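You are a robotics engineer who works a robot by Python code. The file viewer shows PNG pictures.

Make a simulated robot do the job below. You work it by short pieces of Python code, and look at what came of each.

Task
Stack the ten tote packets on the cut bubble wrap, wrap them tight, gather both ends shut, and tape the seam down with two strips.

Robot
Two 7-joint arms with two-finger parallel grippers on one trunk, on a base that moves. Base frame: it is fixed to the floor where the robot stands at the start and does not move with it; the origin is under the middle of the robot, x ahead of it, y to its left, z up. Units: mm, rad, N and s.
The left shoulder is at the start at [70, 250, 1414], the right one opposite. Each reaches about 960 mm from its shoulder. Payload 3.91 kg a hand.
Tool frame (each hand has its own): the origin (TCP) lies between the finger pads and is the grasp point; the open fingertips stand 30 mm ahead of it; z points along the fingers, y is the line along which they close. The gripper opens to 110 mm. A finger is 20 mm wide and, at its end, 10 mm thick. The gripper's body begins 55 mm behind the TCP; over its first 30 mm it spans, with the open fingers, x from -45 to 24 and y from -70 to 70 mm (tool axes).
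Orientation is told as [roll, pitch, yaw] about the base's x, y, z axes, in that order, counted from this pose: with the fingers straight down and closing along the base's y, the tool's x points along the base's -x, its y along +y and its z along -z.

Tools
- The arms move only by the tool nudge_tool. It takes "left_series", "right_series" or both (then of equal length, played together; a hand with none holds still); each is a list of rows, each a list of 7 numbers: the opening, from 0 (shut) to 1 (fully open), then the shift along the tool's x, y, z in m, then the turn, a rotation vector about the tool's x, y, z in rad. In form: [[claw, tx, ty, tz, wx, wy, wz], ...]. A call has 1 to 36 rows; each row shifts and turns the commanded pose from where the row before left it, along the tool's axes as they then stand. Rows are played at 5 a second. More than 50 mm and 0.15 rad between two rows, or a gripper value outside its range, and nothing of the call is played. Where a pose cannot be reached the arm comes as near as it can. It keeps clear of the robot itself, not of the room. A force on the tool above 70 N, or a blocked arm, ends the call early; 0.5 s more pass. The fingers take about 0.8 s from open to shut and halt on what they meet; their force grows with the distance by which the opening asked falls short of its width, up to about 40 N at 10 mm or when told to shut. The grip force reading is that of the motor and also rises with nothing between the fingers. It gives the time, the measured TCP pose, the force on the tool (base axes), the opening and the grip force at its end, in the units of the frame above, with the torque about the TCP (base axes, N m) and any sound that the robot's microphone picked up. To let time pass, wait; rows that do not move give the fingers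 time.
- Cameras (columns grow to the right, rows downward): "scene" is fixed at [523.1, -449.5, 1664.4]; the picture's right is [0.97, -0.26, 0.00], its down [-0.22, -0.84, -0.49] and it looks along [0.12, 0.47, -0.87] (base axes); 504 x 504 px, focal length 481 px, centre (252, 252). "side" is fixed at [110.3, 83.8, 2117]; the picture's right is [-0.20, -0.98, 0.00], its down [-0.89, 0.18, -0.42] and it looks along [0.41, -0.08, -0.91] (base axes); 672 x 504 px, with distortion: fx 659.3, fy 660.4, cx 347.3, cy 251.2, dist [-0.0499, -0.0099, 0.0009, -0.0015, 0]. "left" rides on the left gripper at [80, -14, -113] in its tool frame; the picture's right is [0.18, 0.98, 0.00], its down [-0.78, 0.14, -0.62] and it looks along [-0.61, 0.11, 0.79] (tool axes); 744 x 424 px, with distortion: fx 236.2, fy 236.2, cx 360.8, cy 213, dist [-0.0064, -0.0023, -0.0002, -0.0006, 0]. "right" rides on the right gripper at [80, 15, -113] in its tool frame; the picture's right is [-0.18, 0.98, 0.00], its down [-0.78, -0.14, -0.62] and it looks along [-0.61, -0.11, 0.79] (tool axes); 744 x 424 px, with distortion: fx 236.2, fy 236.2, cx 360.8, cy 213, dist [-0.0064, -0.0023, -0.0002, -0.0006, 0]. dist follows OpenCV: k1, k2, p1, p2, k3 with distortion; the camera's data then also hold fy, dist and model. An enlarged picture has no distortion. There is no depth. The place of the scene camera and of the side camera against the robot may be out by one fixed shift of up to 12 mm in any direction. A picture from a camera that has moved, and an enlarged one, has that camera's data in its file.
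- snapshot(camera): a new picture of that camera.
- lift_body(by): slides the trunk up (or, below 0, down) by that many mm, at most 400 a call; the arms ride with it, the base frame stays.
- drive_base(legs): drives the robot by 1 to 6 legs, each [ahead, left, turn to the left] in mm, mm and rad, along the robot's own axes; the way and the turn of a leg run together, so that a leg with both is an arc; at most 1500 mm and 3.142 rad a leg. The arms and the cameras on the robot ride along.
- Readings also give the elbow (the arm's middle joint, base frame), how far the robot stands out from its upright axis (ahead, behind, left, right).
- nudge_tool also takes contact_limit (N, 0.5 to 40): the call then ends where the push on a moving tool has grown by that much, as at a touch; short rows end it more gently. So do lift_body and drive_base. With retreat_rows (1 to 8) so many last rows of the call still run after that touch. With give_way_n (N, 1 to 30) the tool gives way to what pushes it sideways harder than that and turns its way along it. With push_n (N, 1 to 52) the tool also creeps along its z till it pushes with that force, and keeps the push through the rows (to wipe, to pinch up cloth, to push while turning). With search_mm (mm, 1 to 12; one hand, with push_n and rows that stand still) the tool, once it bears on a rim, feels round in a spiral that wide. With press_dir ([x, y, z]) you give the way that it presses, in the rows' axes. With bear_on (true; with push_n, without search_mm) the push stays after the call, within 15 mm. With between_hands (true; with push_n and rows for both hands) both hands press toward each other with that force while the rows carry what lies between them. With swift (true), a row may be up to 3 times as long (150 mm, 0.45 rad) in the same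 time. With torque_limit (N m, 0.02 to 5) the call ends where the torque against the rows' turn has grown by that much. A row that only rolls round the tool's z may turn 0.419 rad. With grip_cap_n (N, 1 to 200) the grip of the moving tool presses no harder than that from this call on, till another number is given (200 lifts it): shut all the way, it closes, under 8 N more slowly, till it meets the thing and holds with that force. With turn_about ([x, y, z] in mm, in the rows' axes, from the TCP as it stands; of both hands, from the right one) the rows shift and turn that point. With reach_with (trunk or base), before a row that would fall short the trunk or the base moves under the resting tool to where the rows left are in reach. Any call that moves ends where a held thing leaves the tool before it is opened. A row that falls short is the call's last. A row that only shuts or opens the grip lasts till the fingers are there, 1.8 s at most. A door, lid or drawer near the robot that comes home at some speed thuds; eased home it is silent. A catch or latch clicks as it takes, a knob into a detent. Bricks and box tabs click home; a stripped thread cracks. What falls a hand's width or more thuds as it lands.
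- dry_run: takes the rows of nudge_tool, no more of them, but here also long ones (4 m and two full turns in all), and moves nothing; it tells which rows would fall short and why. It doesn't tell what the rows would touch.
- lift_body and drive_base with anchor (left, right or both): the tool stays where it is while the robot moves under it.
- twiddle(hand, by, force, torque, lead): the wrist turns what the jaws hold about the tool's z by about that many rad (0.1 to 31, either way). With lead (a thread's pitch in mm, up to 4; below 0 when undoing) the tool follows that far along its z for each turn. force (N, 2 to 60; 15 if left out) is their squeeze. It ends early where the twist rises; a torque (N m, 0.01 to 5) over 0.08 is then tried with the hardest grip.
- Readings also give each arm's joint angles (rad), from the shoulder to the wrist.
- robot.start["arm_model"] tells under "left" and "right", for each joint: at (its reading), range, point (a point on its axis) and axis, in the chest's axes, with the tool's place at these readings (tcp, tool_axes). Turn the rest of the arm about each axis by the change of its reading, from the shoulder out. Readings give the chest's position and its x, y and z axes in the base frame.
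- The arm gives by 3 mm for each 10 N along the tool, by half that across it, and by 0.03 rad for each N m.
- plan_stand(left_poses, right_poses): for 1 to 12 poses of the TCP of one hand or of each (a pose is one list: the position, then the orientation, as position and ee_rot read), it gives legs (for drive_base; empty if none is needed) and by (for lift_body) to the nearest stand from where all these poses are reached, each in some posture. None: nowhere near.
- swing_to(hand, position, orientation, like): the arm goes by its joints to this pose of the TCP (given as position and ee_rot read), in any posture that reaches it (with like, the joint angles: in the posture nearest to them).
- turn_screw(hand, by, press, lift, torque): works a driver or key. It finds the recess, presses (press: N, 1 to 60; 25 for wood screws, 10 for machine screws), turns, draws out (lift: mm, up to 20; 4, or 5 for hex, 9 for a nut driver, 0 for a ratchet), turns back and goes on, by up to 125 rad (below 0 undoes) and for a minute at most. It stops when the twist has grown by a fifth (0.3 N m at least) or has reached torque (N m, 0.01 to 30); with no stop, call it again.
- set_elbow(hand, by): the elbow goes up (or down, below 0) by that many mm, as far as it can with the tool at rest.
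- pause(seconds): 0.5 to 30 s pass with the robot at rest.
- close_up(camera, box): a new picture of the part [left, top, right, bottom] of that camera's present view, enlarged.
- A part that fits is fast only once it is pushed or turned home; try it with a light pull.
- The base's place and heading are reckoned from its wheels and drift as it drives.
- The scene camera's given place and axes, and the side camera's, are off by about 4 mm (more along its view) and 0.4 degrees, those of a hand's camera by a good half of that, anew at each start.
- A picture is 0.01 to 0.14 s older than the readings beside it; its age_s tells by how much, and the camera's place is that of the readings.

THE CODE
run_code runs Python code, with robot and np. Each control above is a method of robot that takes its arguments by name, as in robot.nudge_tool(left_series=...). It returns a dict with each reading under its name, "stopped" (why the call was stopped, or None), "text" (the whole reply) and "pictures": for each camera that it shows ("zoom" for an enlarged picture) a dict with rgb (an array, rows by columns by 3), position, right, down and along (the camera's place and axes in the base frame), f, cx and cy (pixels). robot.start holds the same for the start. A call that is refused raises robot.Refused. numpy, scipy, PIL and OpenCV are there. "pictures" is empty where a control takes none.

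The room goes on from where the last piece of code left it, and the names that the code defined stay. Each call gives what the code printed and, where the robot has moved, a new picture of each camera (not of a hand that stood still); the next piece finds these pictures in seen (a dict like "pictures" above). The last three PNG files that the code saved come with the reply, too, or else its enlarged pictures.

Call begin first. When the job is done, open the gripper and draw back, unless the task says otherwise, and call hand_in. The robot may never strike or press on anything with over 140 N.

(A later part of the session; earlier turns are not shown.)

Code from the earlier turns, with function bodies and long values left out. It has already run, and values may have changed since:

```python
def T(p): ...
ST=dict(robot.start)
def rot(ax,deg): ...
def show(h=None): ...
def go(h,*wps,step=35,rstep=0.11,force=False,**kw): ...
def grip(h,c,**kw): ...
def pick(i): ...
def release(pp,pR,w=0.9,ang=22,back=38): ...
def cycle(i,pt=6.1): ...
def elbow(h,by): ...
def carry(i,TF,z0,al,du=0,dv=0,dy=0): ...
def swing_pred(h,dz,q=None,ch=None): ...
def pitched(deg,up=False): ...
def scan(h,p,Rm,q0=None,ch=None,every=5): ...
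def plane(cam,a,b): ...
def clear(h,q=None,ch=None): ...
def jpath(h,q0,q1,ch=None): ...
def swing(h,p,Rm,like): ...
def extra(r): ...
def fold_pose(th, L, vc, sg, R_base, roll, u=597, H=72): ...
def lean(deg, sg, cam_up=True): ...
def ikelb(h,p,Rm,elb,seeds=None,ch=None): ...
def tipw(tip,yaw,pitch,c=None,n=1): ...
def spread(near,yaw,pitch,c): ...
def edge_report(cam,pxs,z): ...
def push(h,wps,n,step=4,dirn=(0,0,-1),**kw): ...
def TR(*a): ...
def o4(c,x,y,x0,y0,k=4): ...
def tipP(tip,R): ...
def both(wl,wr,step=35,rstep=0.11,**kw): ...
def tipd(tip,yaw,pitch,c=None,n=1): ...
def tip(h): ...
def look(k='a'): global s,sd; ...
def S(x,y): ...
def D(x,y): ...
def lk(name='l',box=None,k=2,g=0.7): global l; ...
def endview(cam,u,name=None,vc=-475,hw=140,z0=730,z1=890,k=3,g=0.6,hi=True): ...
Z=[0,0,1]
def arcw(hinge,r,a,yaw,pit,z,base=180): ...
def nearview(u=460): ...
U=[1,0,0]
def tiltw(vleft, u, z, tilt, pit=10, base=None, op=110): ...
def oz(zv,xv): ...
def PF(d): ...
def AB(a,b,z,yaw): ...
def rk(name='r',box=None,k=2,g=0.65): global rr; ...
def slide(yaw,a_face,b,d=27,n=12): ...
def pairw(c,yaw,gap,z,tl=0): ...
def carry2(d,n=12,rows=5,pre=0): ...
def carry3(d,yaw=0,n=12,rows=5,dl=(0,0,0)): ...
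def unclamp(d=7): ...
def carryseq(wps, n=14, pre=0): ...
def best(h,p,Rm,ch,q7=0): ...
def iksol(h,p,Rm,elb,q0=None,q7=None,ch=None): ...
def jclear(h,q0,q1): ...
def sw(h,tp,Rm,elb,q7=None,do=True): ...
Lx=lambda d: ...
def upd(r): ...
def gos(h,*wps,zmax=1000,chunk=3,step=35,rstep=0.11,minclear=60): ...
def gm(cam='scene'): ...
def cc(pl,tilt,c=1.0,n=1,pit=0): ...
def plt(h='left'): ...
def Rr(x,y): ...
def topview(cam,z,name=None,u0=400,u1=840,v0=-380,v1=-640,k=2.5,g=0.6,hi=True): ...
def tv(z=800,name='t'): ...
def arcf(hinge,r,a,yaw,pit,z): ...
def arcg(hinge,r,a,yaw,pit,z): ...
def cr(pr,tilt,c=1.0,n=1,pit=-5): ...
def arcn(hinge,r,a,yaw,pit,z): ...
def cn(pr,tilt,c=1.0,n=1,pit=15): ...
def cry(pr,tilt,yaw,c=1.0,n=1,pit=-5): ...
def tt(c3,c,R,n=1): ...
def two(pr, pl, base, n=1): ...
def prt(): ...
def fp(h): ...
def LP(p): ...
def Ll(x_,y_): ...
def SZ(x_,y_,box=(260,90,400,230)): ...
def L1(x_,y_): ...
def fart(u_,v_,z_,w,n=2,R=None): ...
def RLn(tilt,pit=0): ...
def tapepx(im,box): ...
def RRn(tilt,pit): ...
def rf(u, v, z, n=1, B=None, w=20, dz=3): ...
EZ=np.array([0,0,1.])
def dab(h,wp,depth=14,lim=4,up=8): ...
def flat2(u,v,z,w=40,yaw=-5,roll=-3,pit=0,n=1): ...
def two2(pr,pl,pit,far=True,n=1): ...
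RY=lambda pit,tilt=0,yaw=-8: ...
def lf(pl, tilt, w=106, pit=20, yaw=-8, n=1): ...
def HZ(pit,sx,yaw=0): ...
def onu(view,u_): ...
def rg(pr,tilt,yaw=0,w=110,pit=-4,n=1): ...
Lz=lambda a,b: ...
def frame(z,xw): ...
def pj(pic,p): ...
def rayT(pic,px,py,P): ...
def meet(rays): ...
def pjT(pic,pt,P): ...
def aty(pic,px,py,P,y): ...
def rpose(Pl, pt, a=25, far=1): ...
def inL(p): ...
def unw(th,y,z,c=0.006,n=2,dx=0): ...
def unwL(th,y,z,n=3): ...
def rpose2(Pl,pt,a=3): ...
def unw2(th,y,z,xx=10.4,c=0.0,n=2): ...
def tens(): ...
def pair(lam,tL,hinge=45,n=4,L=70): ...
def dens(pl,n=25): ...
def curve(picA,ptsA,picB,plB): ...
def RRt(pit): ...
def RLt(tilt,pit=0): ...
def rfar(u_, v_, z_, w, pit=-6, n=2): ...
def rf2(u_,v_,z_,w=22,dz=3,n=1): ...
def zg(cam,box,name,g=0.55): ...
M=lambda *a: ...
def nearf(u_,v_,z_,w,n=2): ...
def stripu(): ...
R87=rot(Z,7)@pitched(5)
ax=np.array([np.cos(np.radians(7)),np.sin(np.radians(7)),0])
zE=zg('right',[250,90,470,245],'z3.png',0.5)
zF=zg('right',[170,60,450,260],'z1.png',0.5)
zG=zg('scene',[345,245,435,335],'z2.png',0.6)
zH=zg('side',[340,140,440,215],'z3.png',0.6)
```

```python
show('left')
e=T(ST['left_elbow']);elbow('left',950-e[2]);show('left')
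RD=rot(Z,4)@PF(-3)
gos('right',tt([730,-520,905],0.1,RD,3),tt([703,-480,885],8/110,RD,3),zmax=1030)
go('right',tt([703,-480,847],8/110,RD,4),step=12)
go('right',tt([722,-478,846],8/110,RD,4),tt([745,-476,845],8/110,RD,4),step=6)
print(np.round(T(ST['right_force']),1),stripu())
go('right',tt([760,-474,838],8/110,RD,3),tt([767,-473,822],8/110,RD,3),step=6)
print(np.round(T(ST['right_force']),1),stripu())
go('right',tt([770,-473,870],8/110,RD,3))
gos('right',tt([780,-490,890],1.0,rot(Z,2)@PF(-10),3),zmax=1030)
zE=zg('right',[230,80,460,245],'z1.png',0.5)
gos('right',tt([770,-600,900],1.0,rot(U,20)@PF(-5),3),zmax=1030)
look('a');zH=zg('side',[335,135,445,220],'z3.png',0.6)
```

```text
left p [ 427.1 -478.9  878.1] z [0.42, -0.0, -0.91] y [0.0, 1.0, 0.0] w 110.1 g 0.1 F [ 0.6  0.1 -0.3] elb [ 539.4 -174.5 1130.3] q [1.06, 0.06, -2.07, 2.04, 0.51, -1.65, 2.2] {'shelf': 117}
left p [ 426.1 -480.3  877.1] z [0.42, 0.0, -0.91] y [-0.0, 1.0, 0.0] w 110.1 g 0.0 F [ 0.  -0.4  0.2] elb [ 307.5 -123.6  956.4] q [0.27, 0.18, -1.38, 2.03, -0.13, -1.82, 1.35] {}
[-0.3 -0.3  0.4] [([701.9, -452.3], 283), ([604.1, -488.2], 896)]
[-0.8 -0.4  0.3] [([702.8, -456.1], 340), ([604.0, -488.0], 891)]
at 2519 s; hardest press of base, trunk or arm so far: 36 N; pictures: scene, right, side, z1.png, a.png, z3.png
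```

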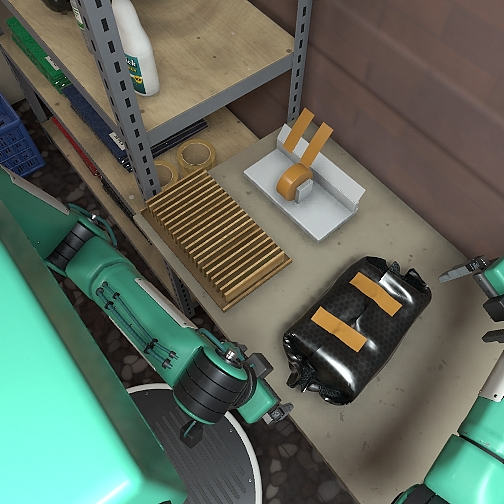

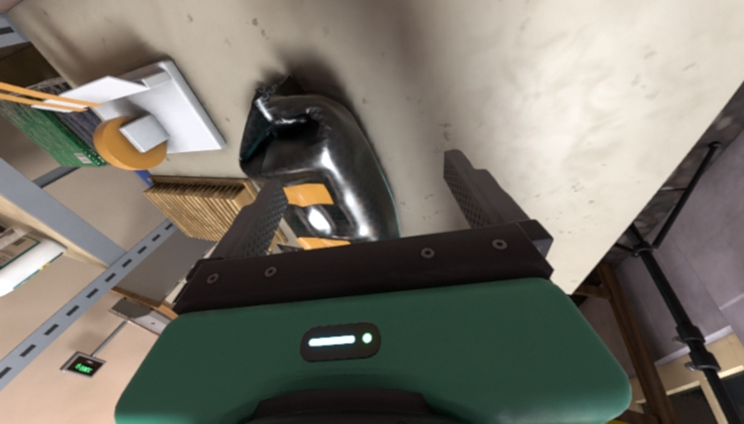

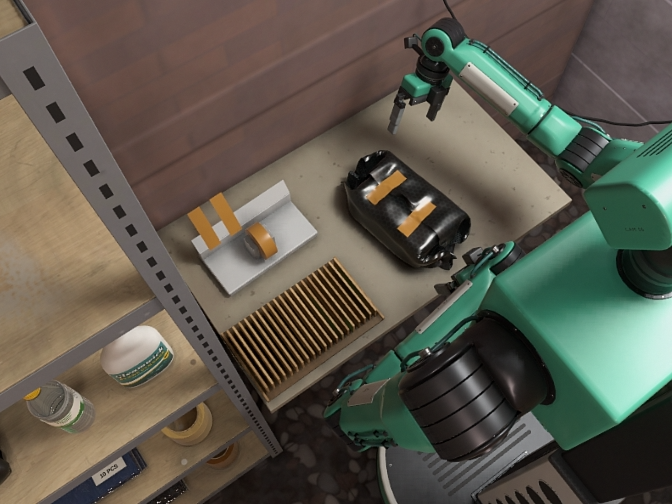

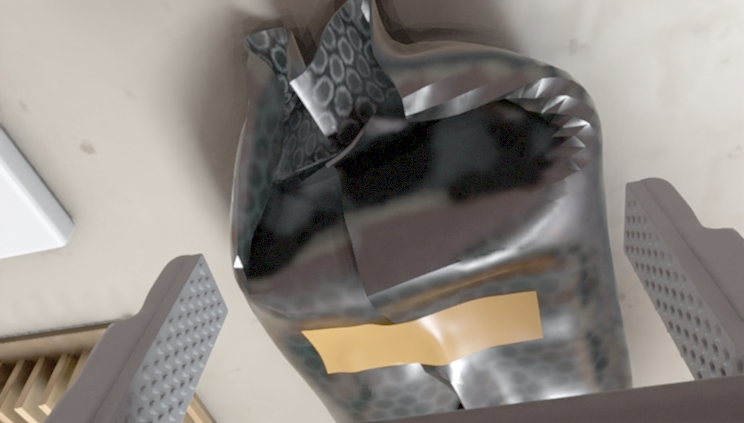

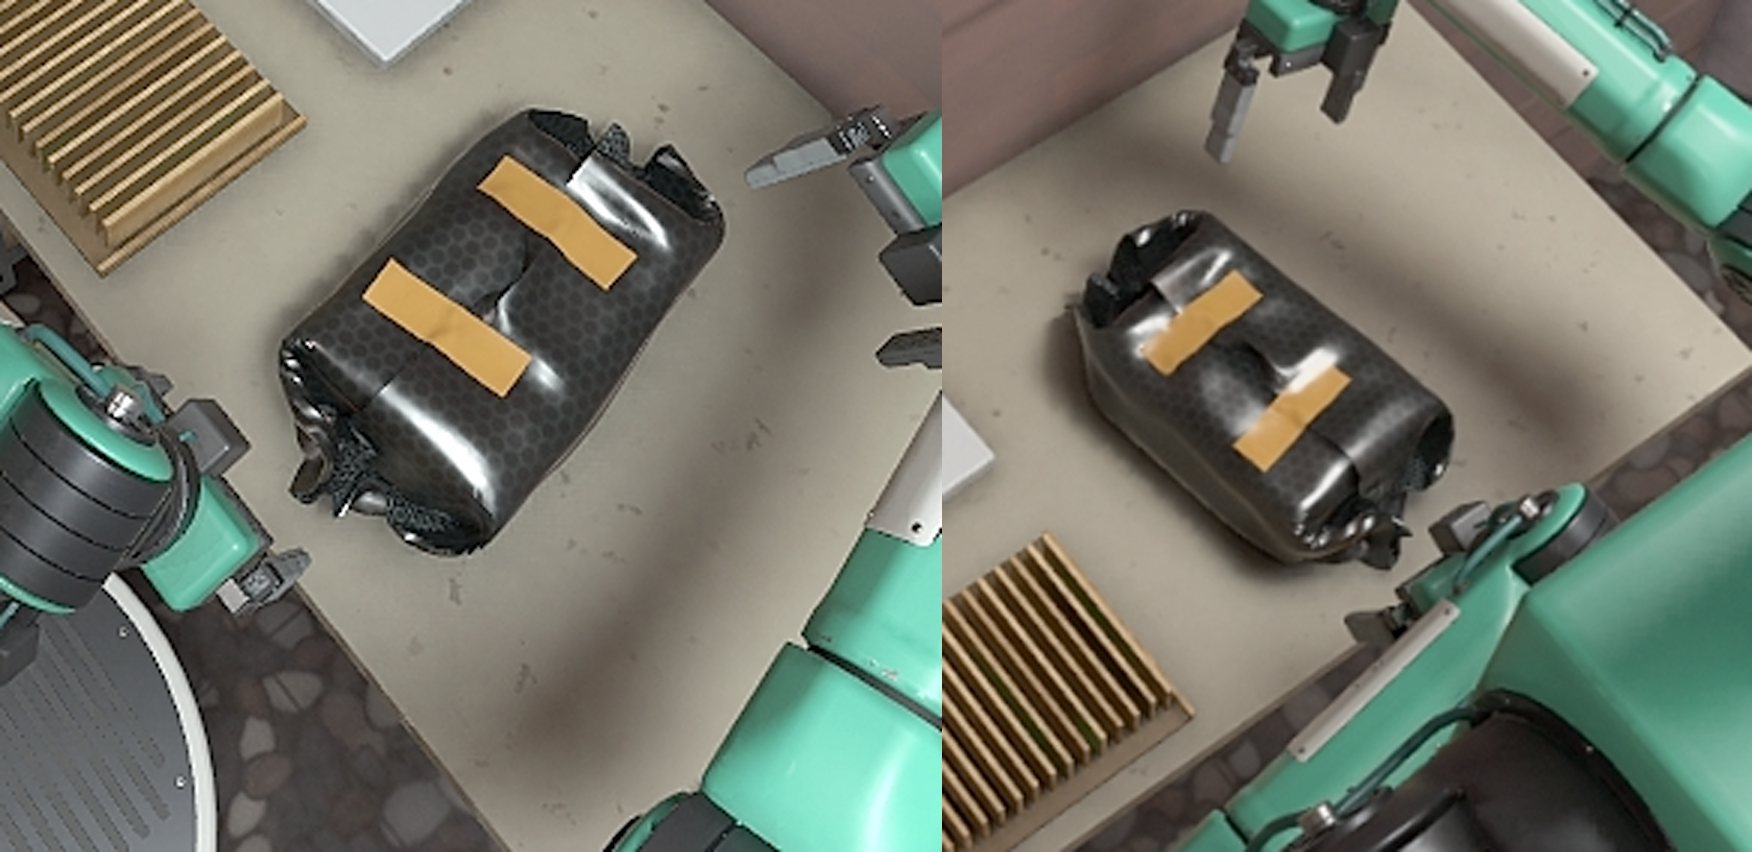

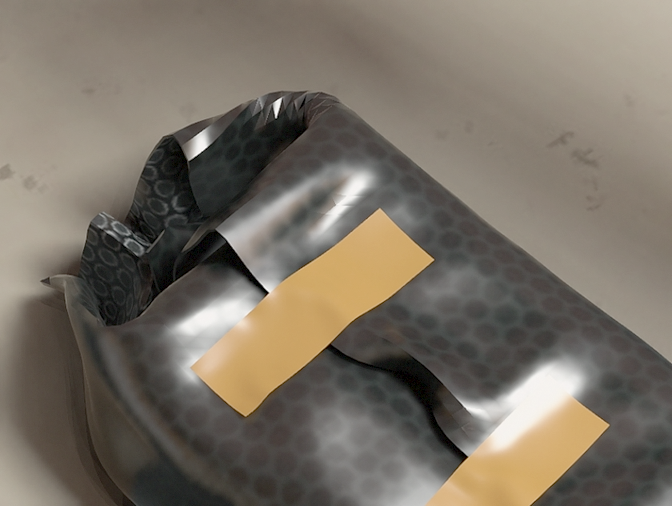

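```python
gos('right',rg([792,-566,860],23,0,110,-4,2),rg([792,-562,800],23,0,110,-4,3),zmax=1030,step=20)
r=go('right',rg([792,-560,773],23,0,110,-4,3),step=8,contact_limit=4);print(r['stopped'])
go('right',rg([793,-535,773],23,0,110,-4,3),rg([792,-514,772],20,2,110,-4,4),step=10)
print(fp('right'),stripu());show('right')
look('a');zg('right',[200,70,520,250],'z1.png',0.5)
```

```text
None
(array([ 793. , -511.8,  770.5]), array([ 789.4, -408.5,  808.2])) [([705.7, -473.1], 633), ([604.1, -488.3], 899)]
right p [ 793.5 -470.3  817.5] z [-0.08, 0.34, -0.94] y [0.03, -0.94, -0.34] w 110.0 g 0.0 F [-0.7  0.7  0.4] elb [ 467.1 -682.9 1044.7] q [0.72, 0.05, -0.63, 0.89, 0.78, -1.42, -2.79] {'table': 85, 'wall': 34}
at 2526 s; hardest press of base, trunk or arm so far: 36 N; pictures: scene, right, side, a.png, z1.png
```

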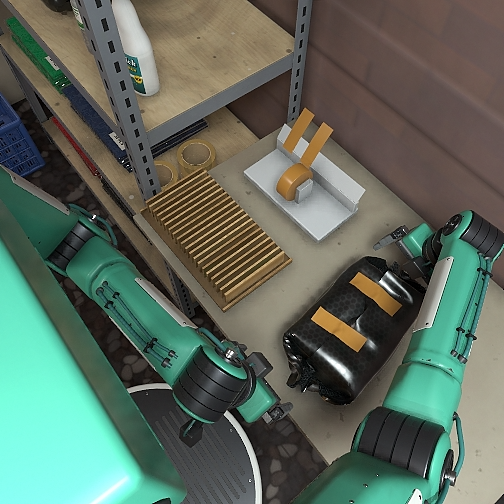

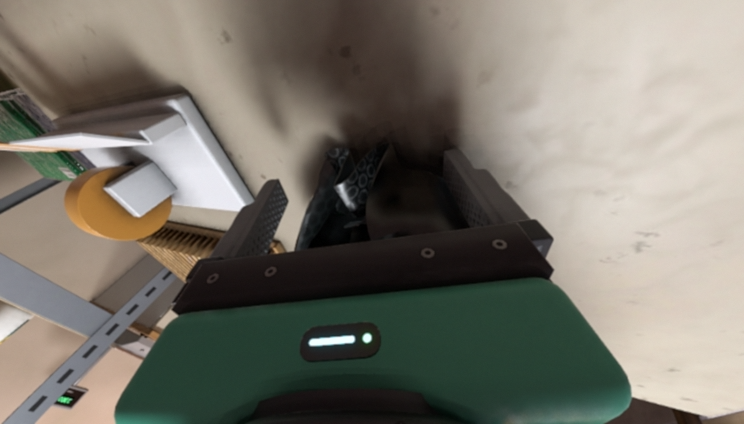

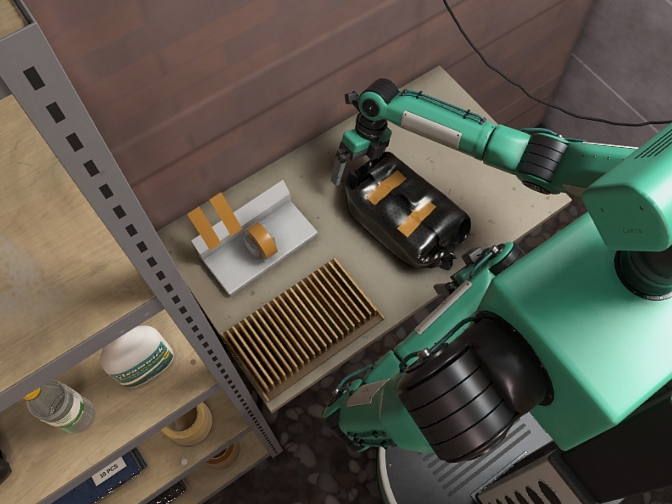

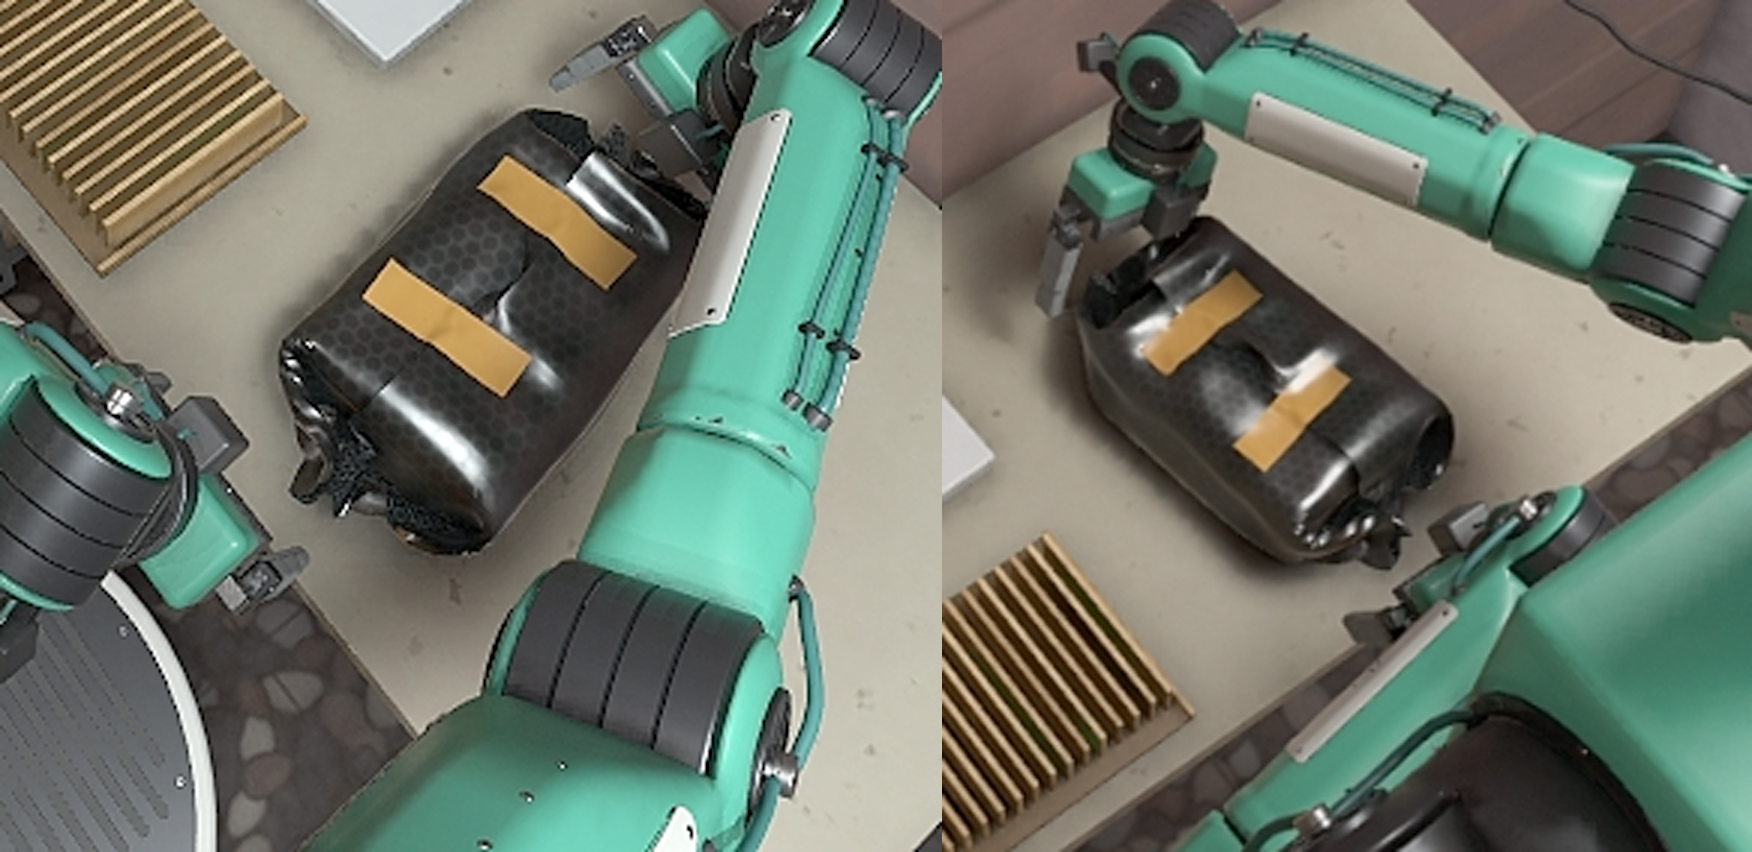

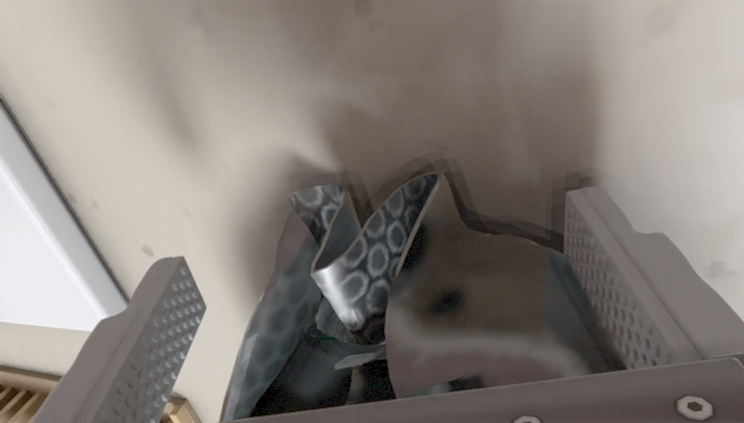

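```python
RF5=rot(Z,5)@PF(-3)
go('right',rg([792,-514,768],0,4,110,-4,4),step=12)
go('right',two2([787,-508,768],[779,-430,768],-4,True,3),two2([779,-496,768],[775,-455,768],-4,True,3),step=10)
zg('right',[250,90,480,250],'z2.png',0.5)
go('right',tt([774,-476,768],0,RF5,4),step=10)
grip('right',0.0);show('right');print(stripu())
zg('right',[250,90,480,250],'z1.png',0.5)
R83=rot(Z,7)@pitched(3)
gos('left',tt([445,-515,830],70/110,rot(Z,7)@pitched(12),3),tt([450,-517,775],70/110,R83,3),zmax=960)
show('left');look('a')
```

```text
right p [ 777.1 -475.1  797.9] z [-0.05, -0.0, -1.0] y [0.08, -1.0, 0.0] w 8.5 g 40.5 F [-0.1 -0.5  1.5] elb [ 474.4 -668.7 1045.9] q [0.74, 0.02, -0.82, 0.89, 0.56, -1.5, -2.64] {'table': 90, 'wall': 53}
[([701.2, -449.5], 202), ([601.1, -481.0], 777)]
left p [ 449.5 -515.4  802.3] z [0.05, 0.01, -1.0] y [-0.12, 0.99, 0.0] w 69.7 g 0.0 F [ 0.1 -0.1  0. ] elb [ 293.2 -177.7  947.6] q [0.24, 0.05, -1.16, 1.7, 0.18, -1.74, 1.31] {'table': 92}
at 2533 s; hardest press of base, trunk or arm so far: 36 N; pictures: scene, right, left, side, z2.png, z1.png, a.png
```

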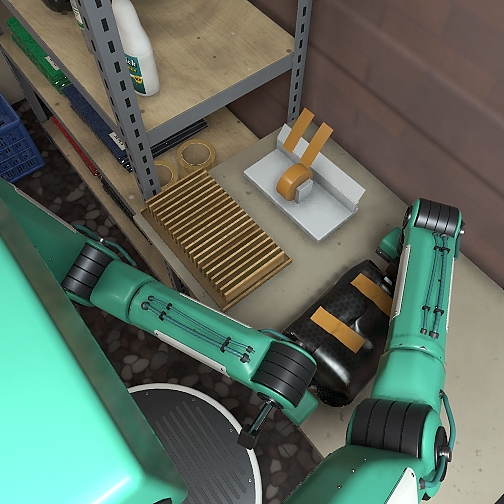

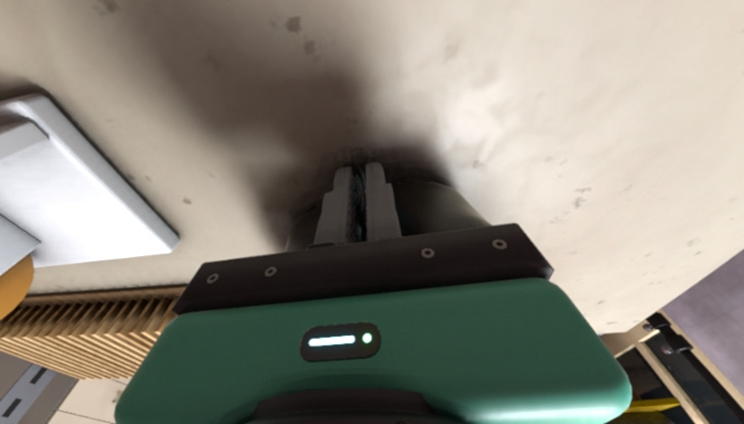

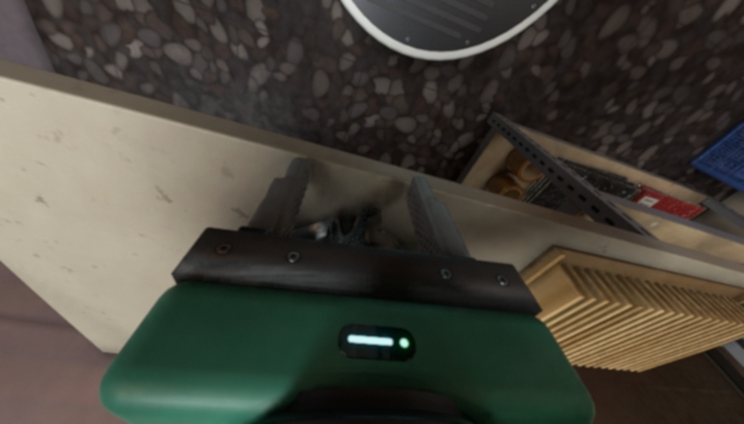

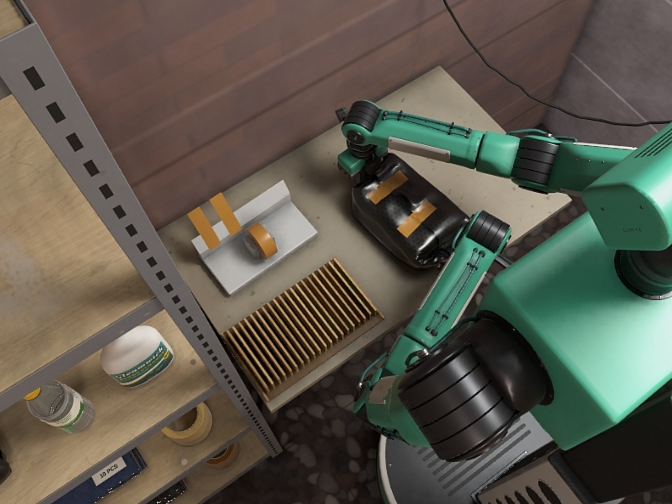

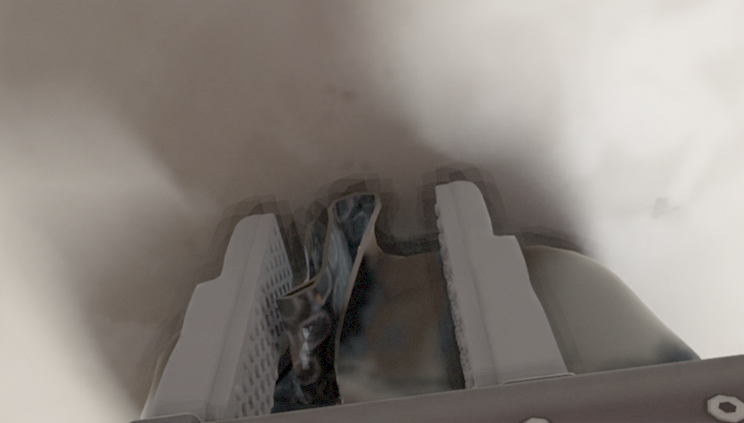

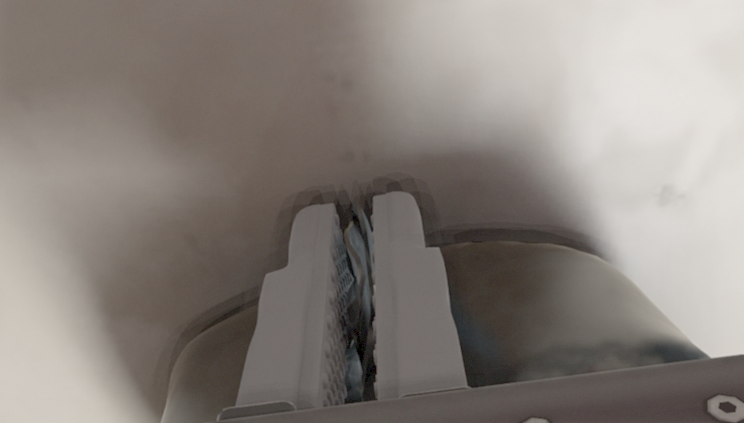

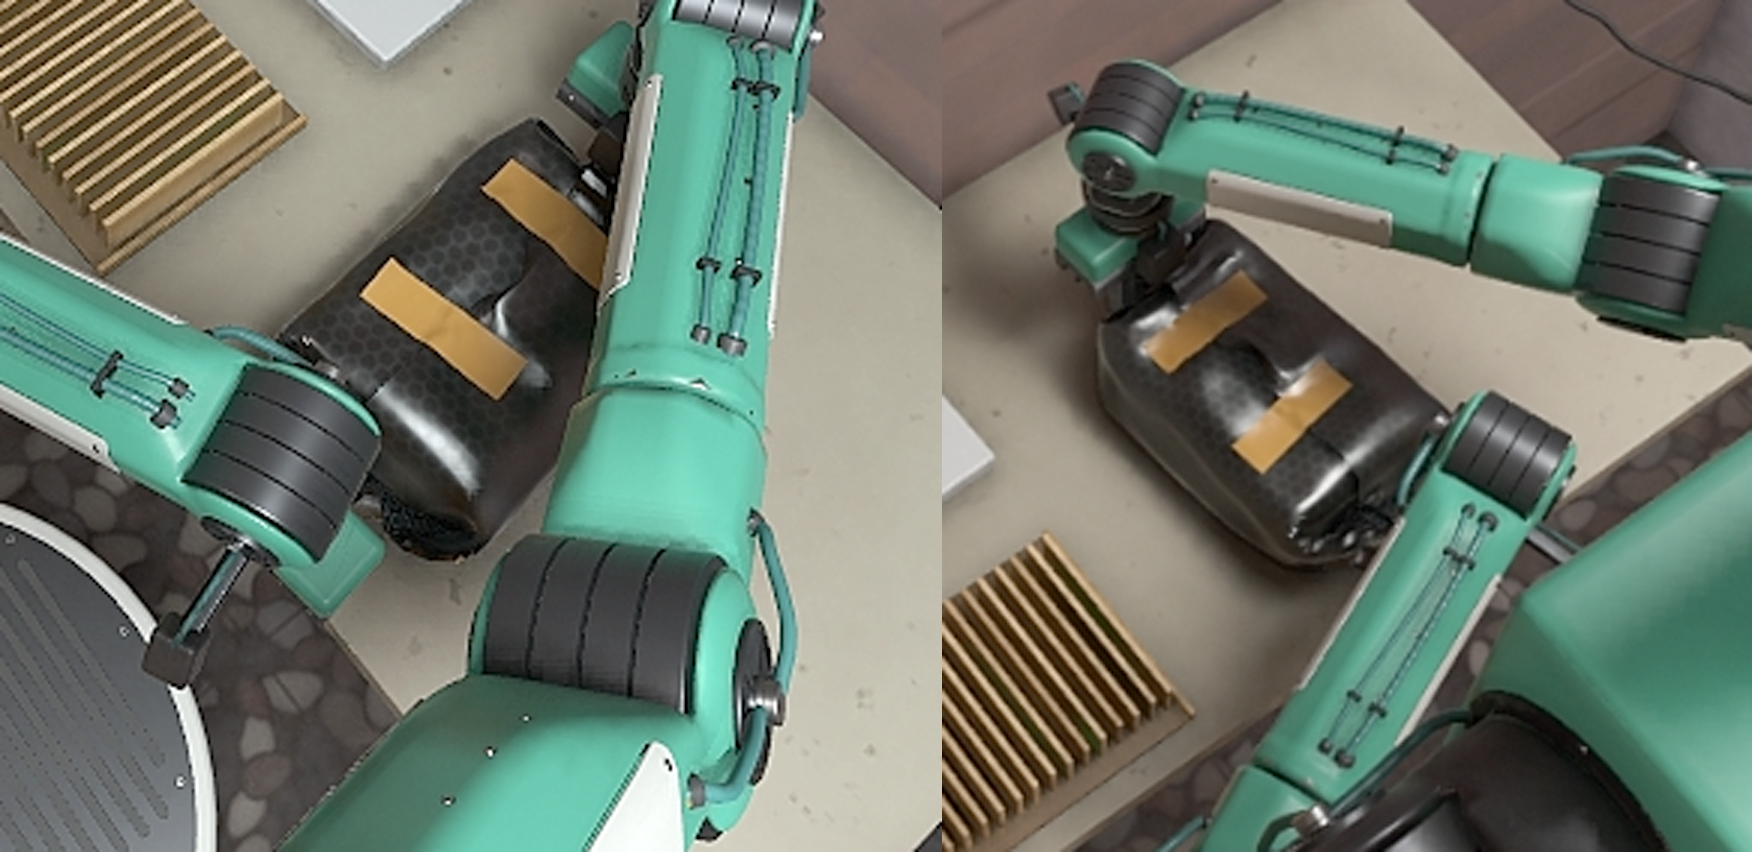

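```python
c1=np.array([450,-516,772.])
go('left',tt(c1+ax*35,70/110,R83,4),step=12)
r=go('left',tt(c1+ax*85,70/110,R83,2),step=3,contact_limit=5)
print(tip('left'),np.round(T(ST['left_force']),1),np.round(T(ST['right_force']),1),bool(r['stopped']),stripu())
zg('left',[200,80,520,260],'z1.png',0.55)
upd(robot.pause(seconds=1.5))
go('left',tt(c1+ax*45,70/110,R83,6),tt(c1,70/110,R83,4),tt([440,-517,800],70/110,R83,2),step=12)
gos('left',tt([440,-505,830],1.0,rot(Z,7)@pitched(28),3),zmax=960)
zg('left',[260,95,460,240],'z2.png',0.55);look('a');show('left');show('right')
```

```text
MSG ["stopped in row 15 (left hand): the force on the tool changed by as much as was asked; the commanded pose now lies on the row's line, as far along as the tool got"]
[ 523.5 -508.7  770.8] [-3.1  0.6  0.6] [1.6 0.1 0.5] True [([701.3, -450.0], 209)]
left p [ 425.  -505.6  856.6] z [0.47, 0.05, -0.88] y [-0.12, 0.99, -0.01] w 109.7 g 0.1 F [-0.5 -0.4  0.2] elb [ 289.2 -155.6  945.3] q [0.23, 0.1, -1.4, 1.91, -0.26, -1.81, 1.46] {}
right p [ 777.2 -475.8  797.9] z [-0.05, -0.0, -1.0] y [0.09, -1.0, -0.0] w 8.4 g 39.9 F [-0.1  0.3  0.3] elb [ 469.9 -670.9 1049.3] q [0.74, 0.02, -0.82, 0.89, 0.56, -1.5, -2.64] {'table': 89, 'wall': 54}
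at 2544 s; hardest press of base, trunk or arm so far: 36 N; pictures: scene, left, side, z1.png, z2.png, a.png
```

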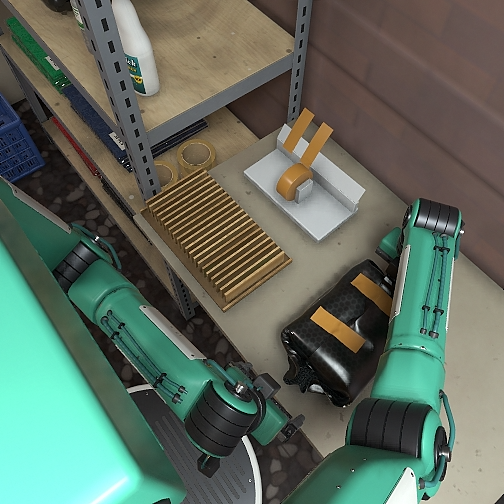

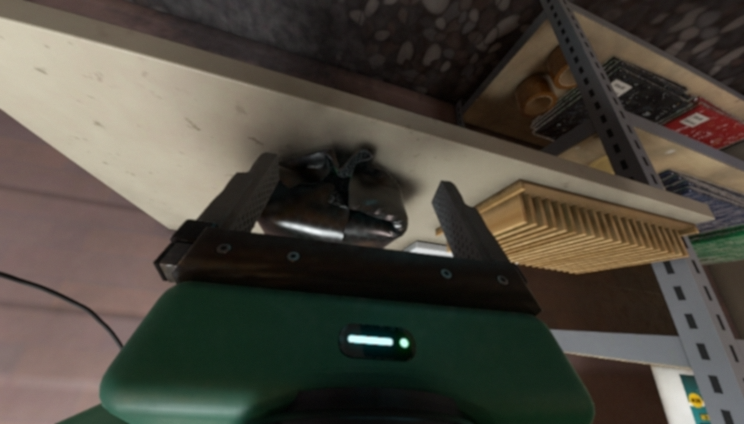

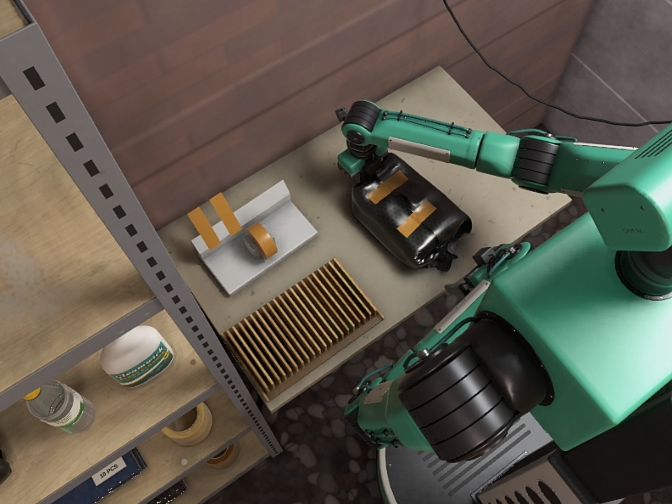

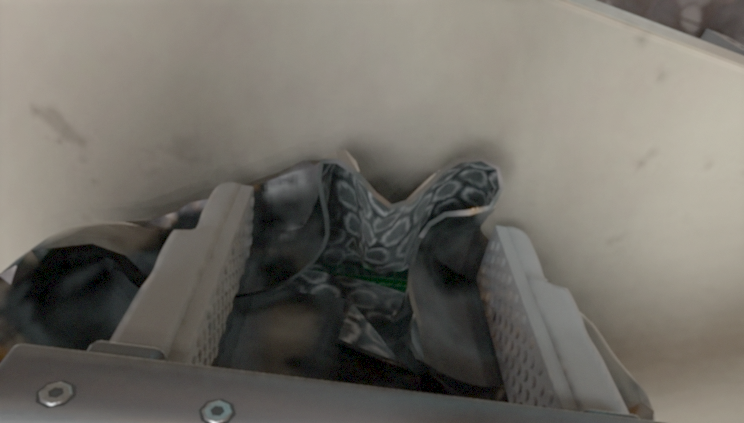

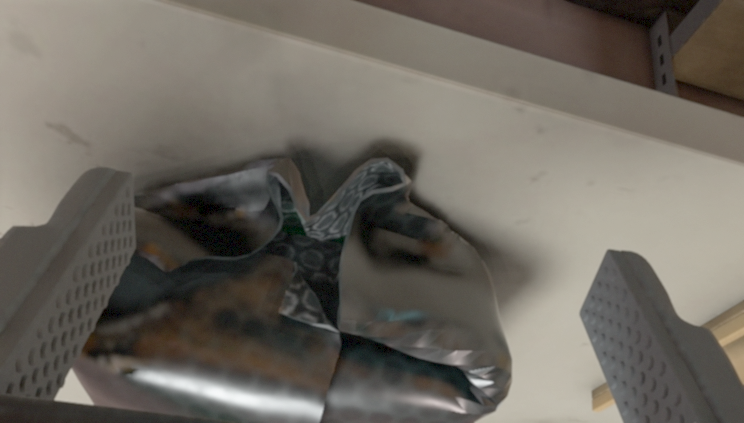

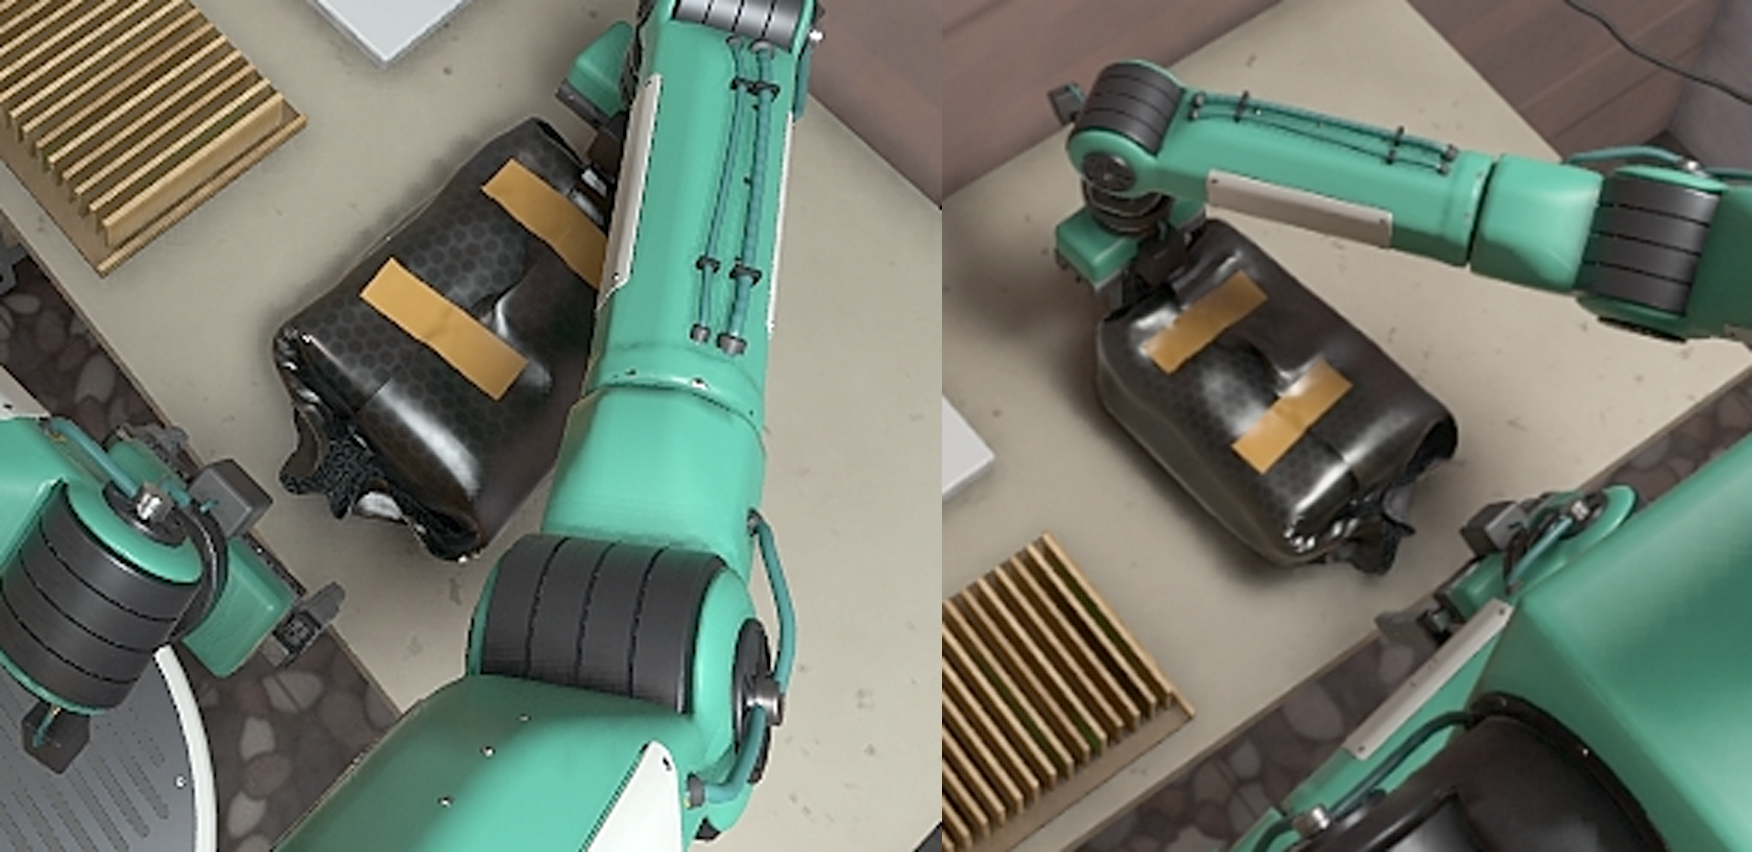

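```python
c1=np.array([450,-514,769.5])
gos('left',tt([442,-514,800],76/110,R87,3),tt(c1+EZ*4,76/110,R87,2),zmax=960)
go('left',tt(c1+ax*52,76/110,R87,5),tt(c1+ax*58,40/110,R87,4),tt(c1+ax*63,0,R87,5),step=12)
grip('left',0.0);show('left')
r=go('left',tt(c1+ax*72,0,R87,2),step=3,contact_limit=4);print(tip('left'),np.round(T(ST['left_force']),1))
upd(robot.pause(seconds=2))
zg('left',[220,70,520,250],'z1.png',0.55)
c0=tip('left');c0[2]=769.5
go('left',tt(c0,0.11,R87,3),tt(c0,0.16,R87,4),tt(c0-ax*8,0.22,R87,4),tt(c0-ax*25,0.3,R87,4),tt(c0-ax*50+EZ*3,0.4,R87,4),tt(c0-ax*72+EZ*25,0.5,R87,3),step=15)
gos('left',tt([440,-505,830],1.0,rot(Z,7)@pitched(28),3),zmax=960)
zg('left',[260,95,460,240],'z2.png',0.55);look('a');show('left');show('right')
```

```text
left p [ 508.9 -508.   802.4] z [0.08, 0.01, -1.0] y [-0.12, 0.99, 0.0] w 8.7 g 32.5 F [-1.1 -0.7  2.9] elb [ 319.2 -181.4  952.6] q [0.3, 0.03, -1.09, 1.62, 0.2, -1.7, 1.23] {'table': 91}
MSG ["stopped in row 4 (left hand): the force on the tool changed by as much as was asked; the commanded pose now lies on the row's line, as far along as the tool got"]
[ 518.5 -507.   772.2] [-3.2 -0.5  2.6]
left p [ 425.9 -505.8  856.8] z [0.47, 0.06, -0.88] y [-0.12, 0.99, -0.0] w 109.5 g 0.1 F [-0.6  0.5 -0.2] elb [ 289.5 -157.3  946.9] q [0.23, 0.1, -1.4, 1.9, -0.26, -1.81, 1.46] {}
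right p [ 776.4 -475.1  799.2] z [-0.05, -0.0, -1.0] y [0.09, -1.0, -0.0] w 8.4 g 39.9 F [0.  0.1 0. ] elb [ 469.9 -670.9 1049.3] q [0.74, 0.02, -0.82, 0.89, 0.56, -1.5, -2.64] {'table': 89, 'wall': 52}
at 2561 s; hardest press of base, trunk or arm so far: 36 N; pictures: scene, side, z1.png, z2.png, a.png
```

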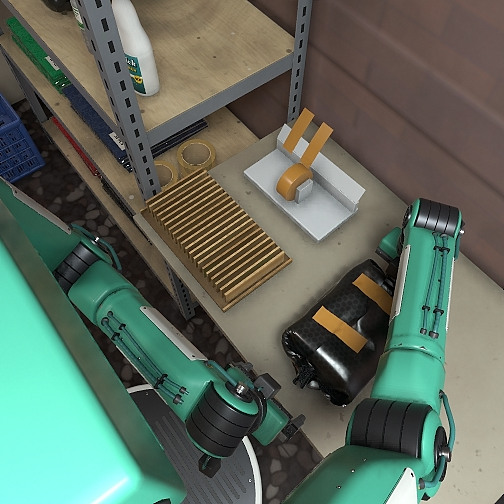

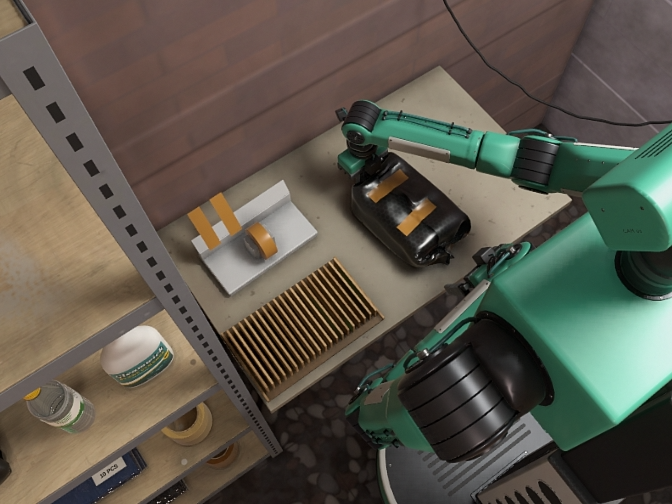

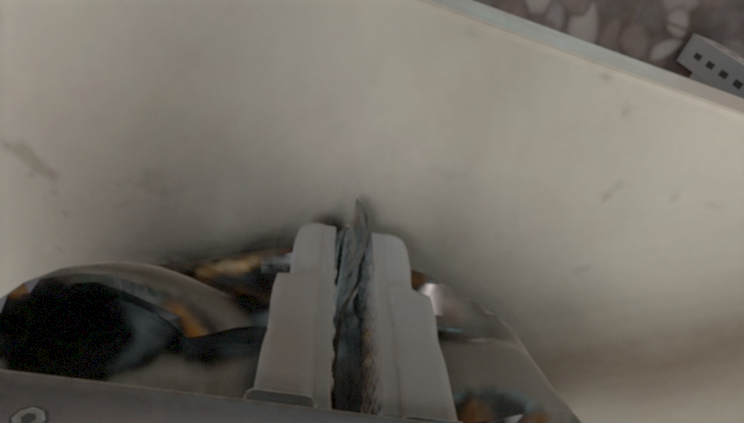

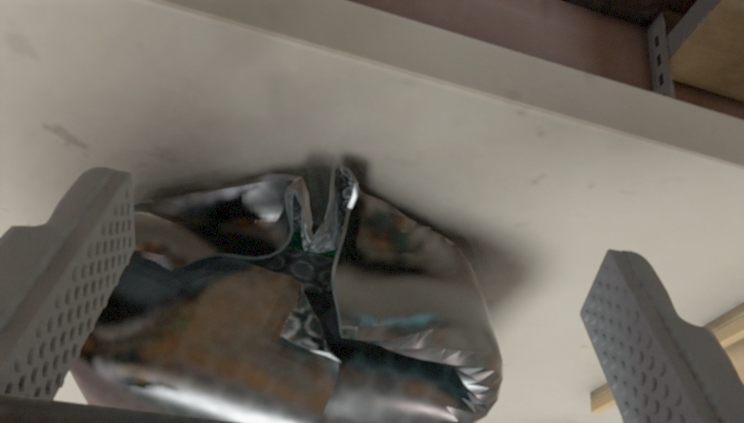

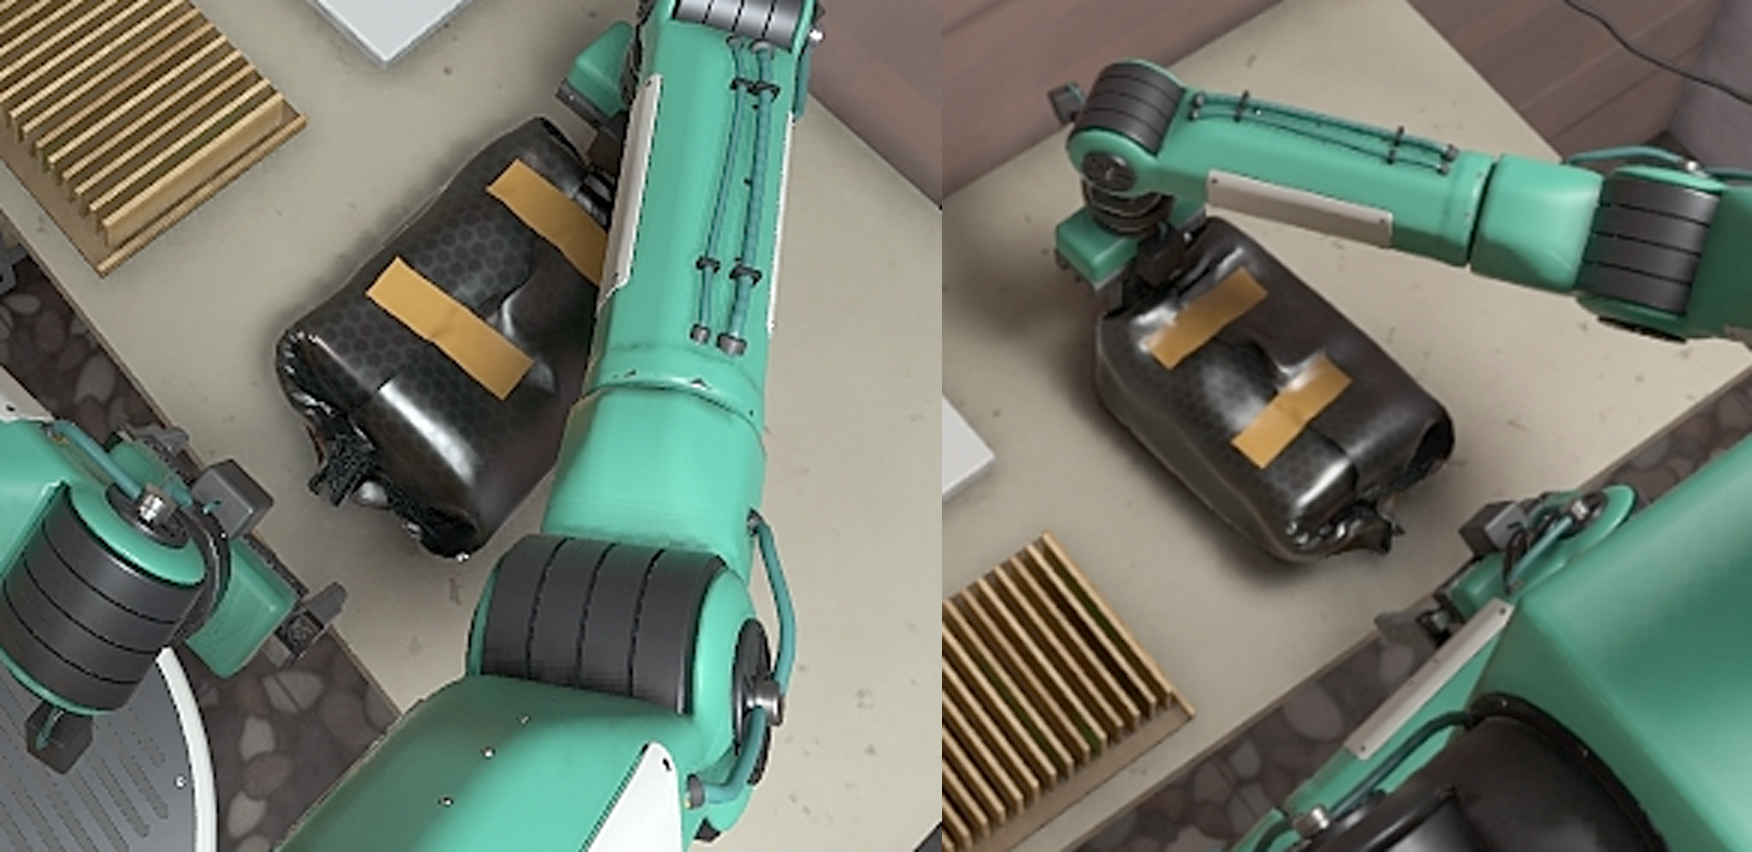

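```python
go('right',tt([776,-475,768],0.16,RF5,4),tt([783,-475,768],0.25,RF5,4),tt([793,-474,772],0.5,RF5,3),step=15)
print(tip('right'))
rk()
```

```text
[ 792.5 -475.1  773.3]
at 2564 s; hardest press of base, trunk or arm so far: 36 N; pictures: scene, right, side, r.png
```

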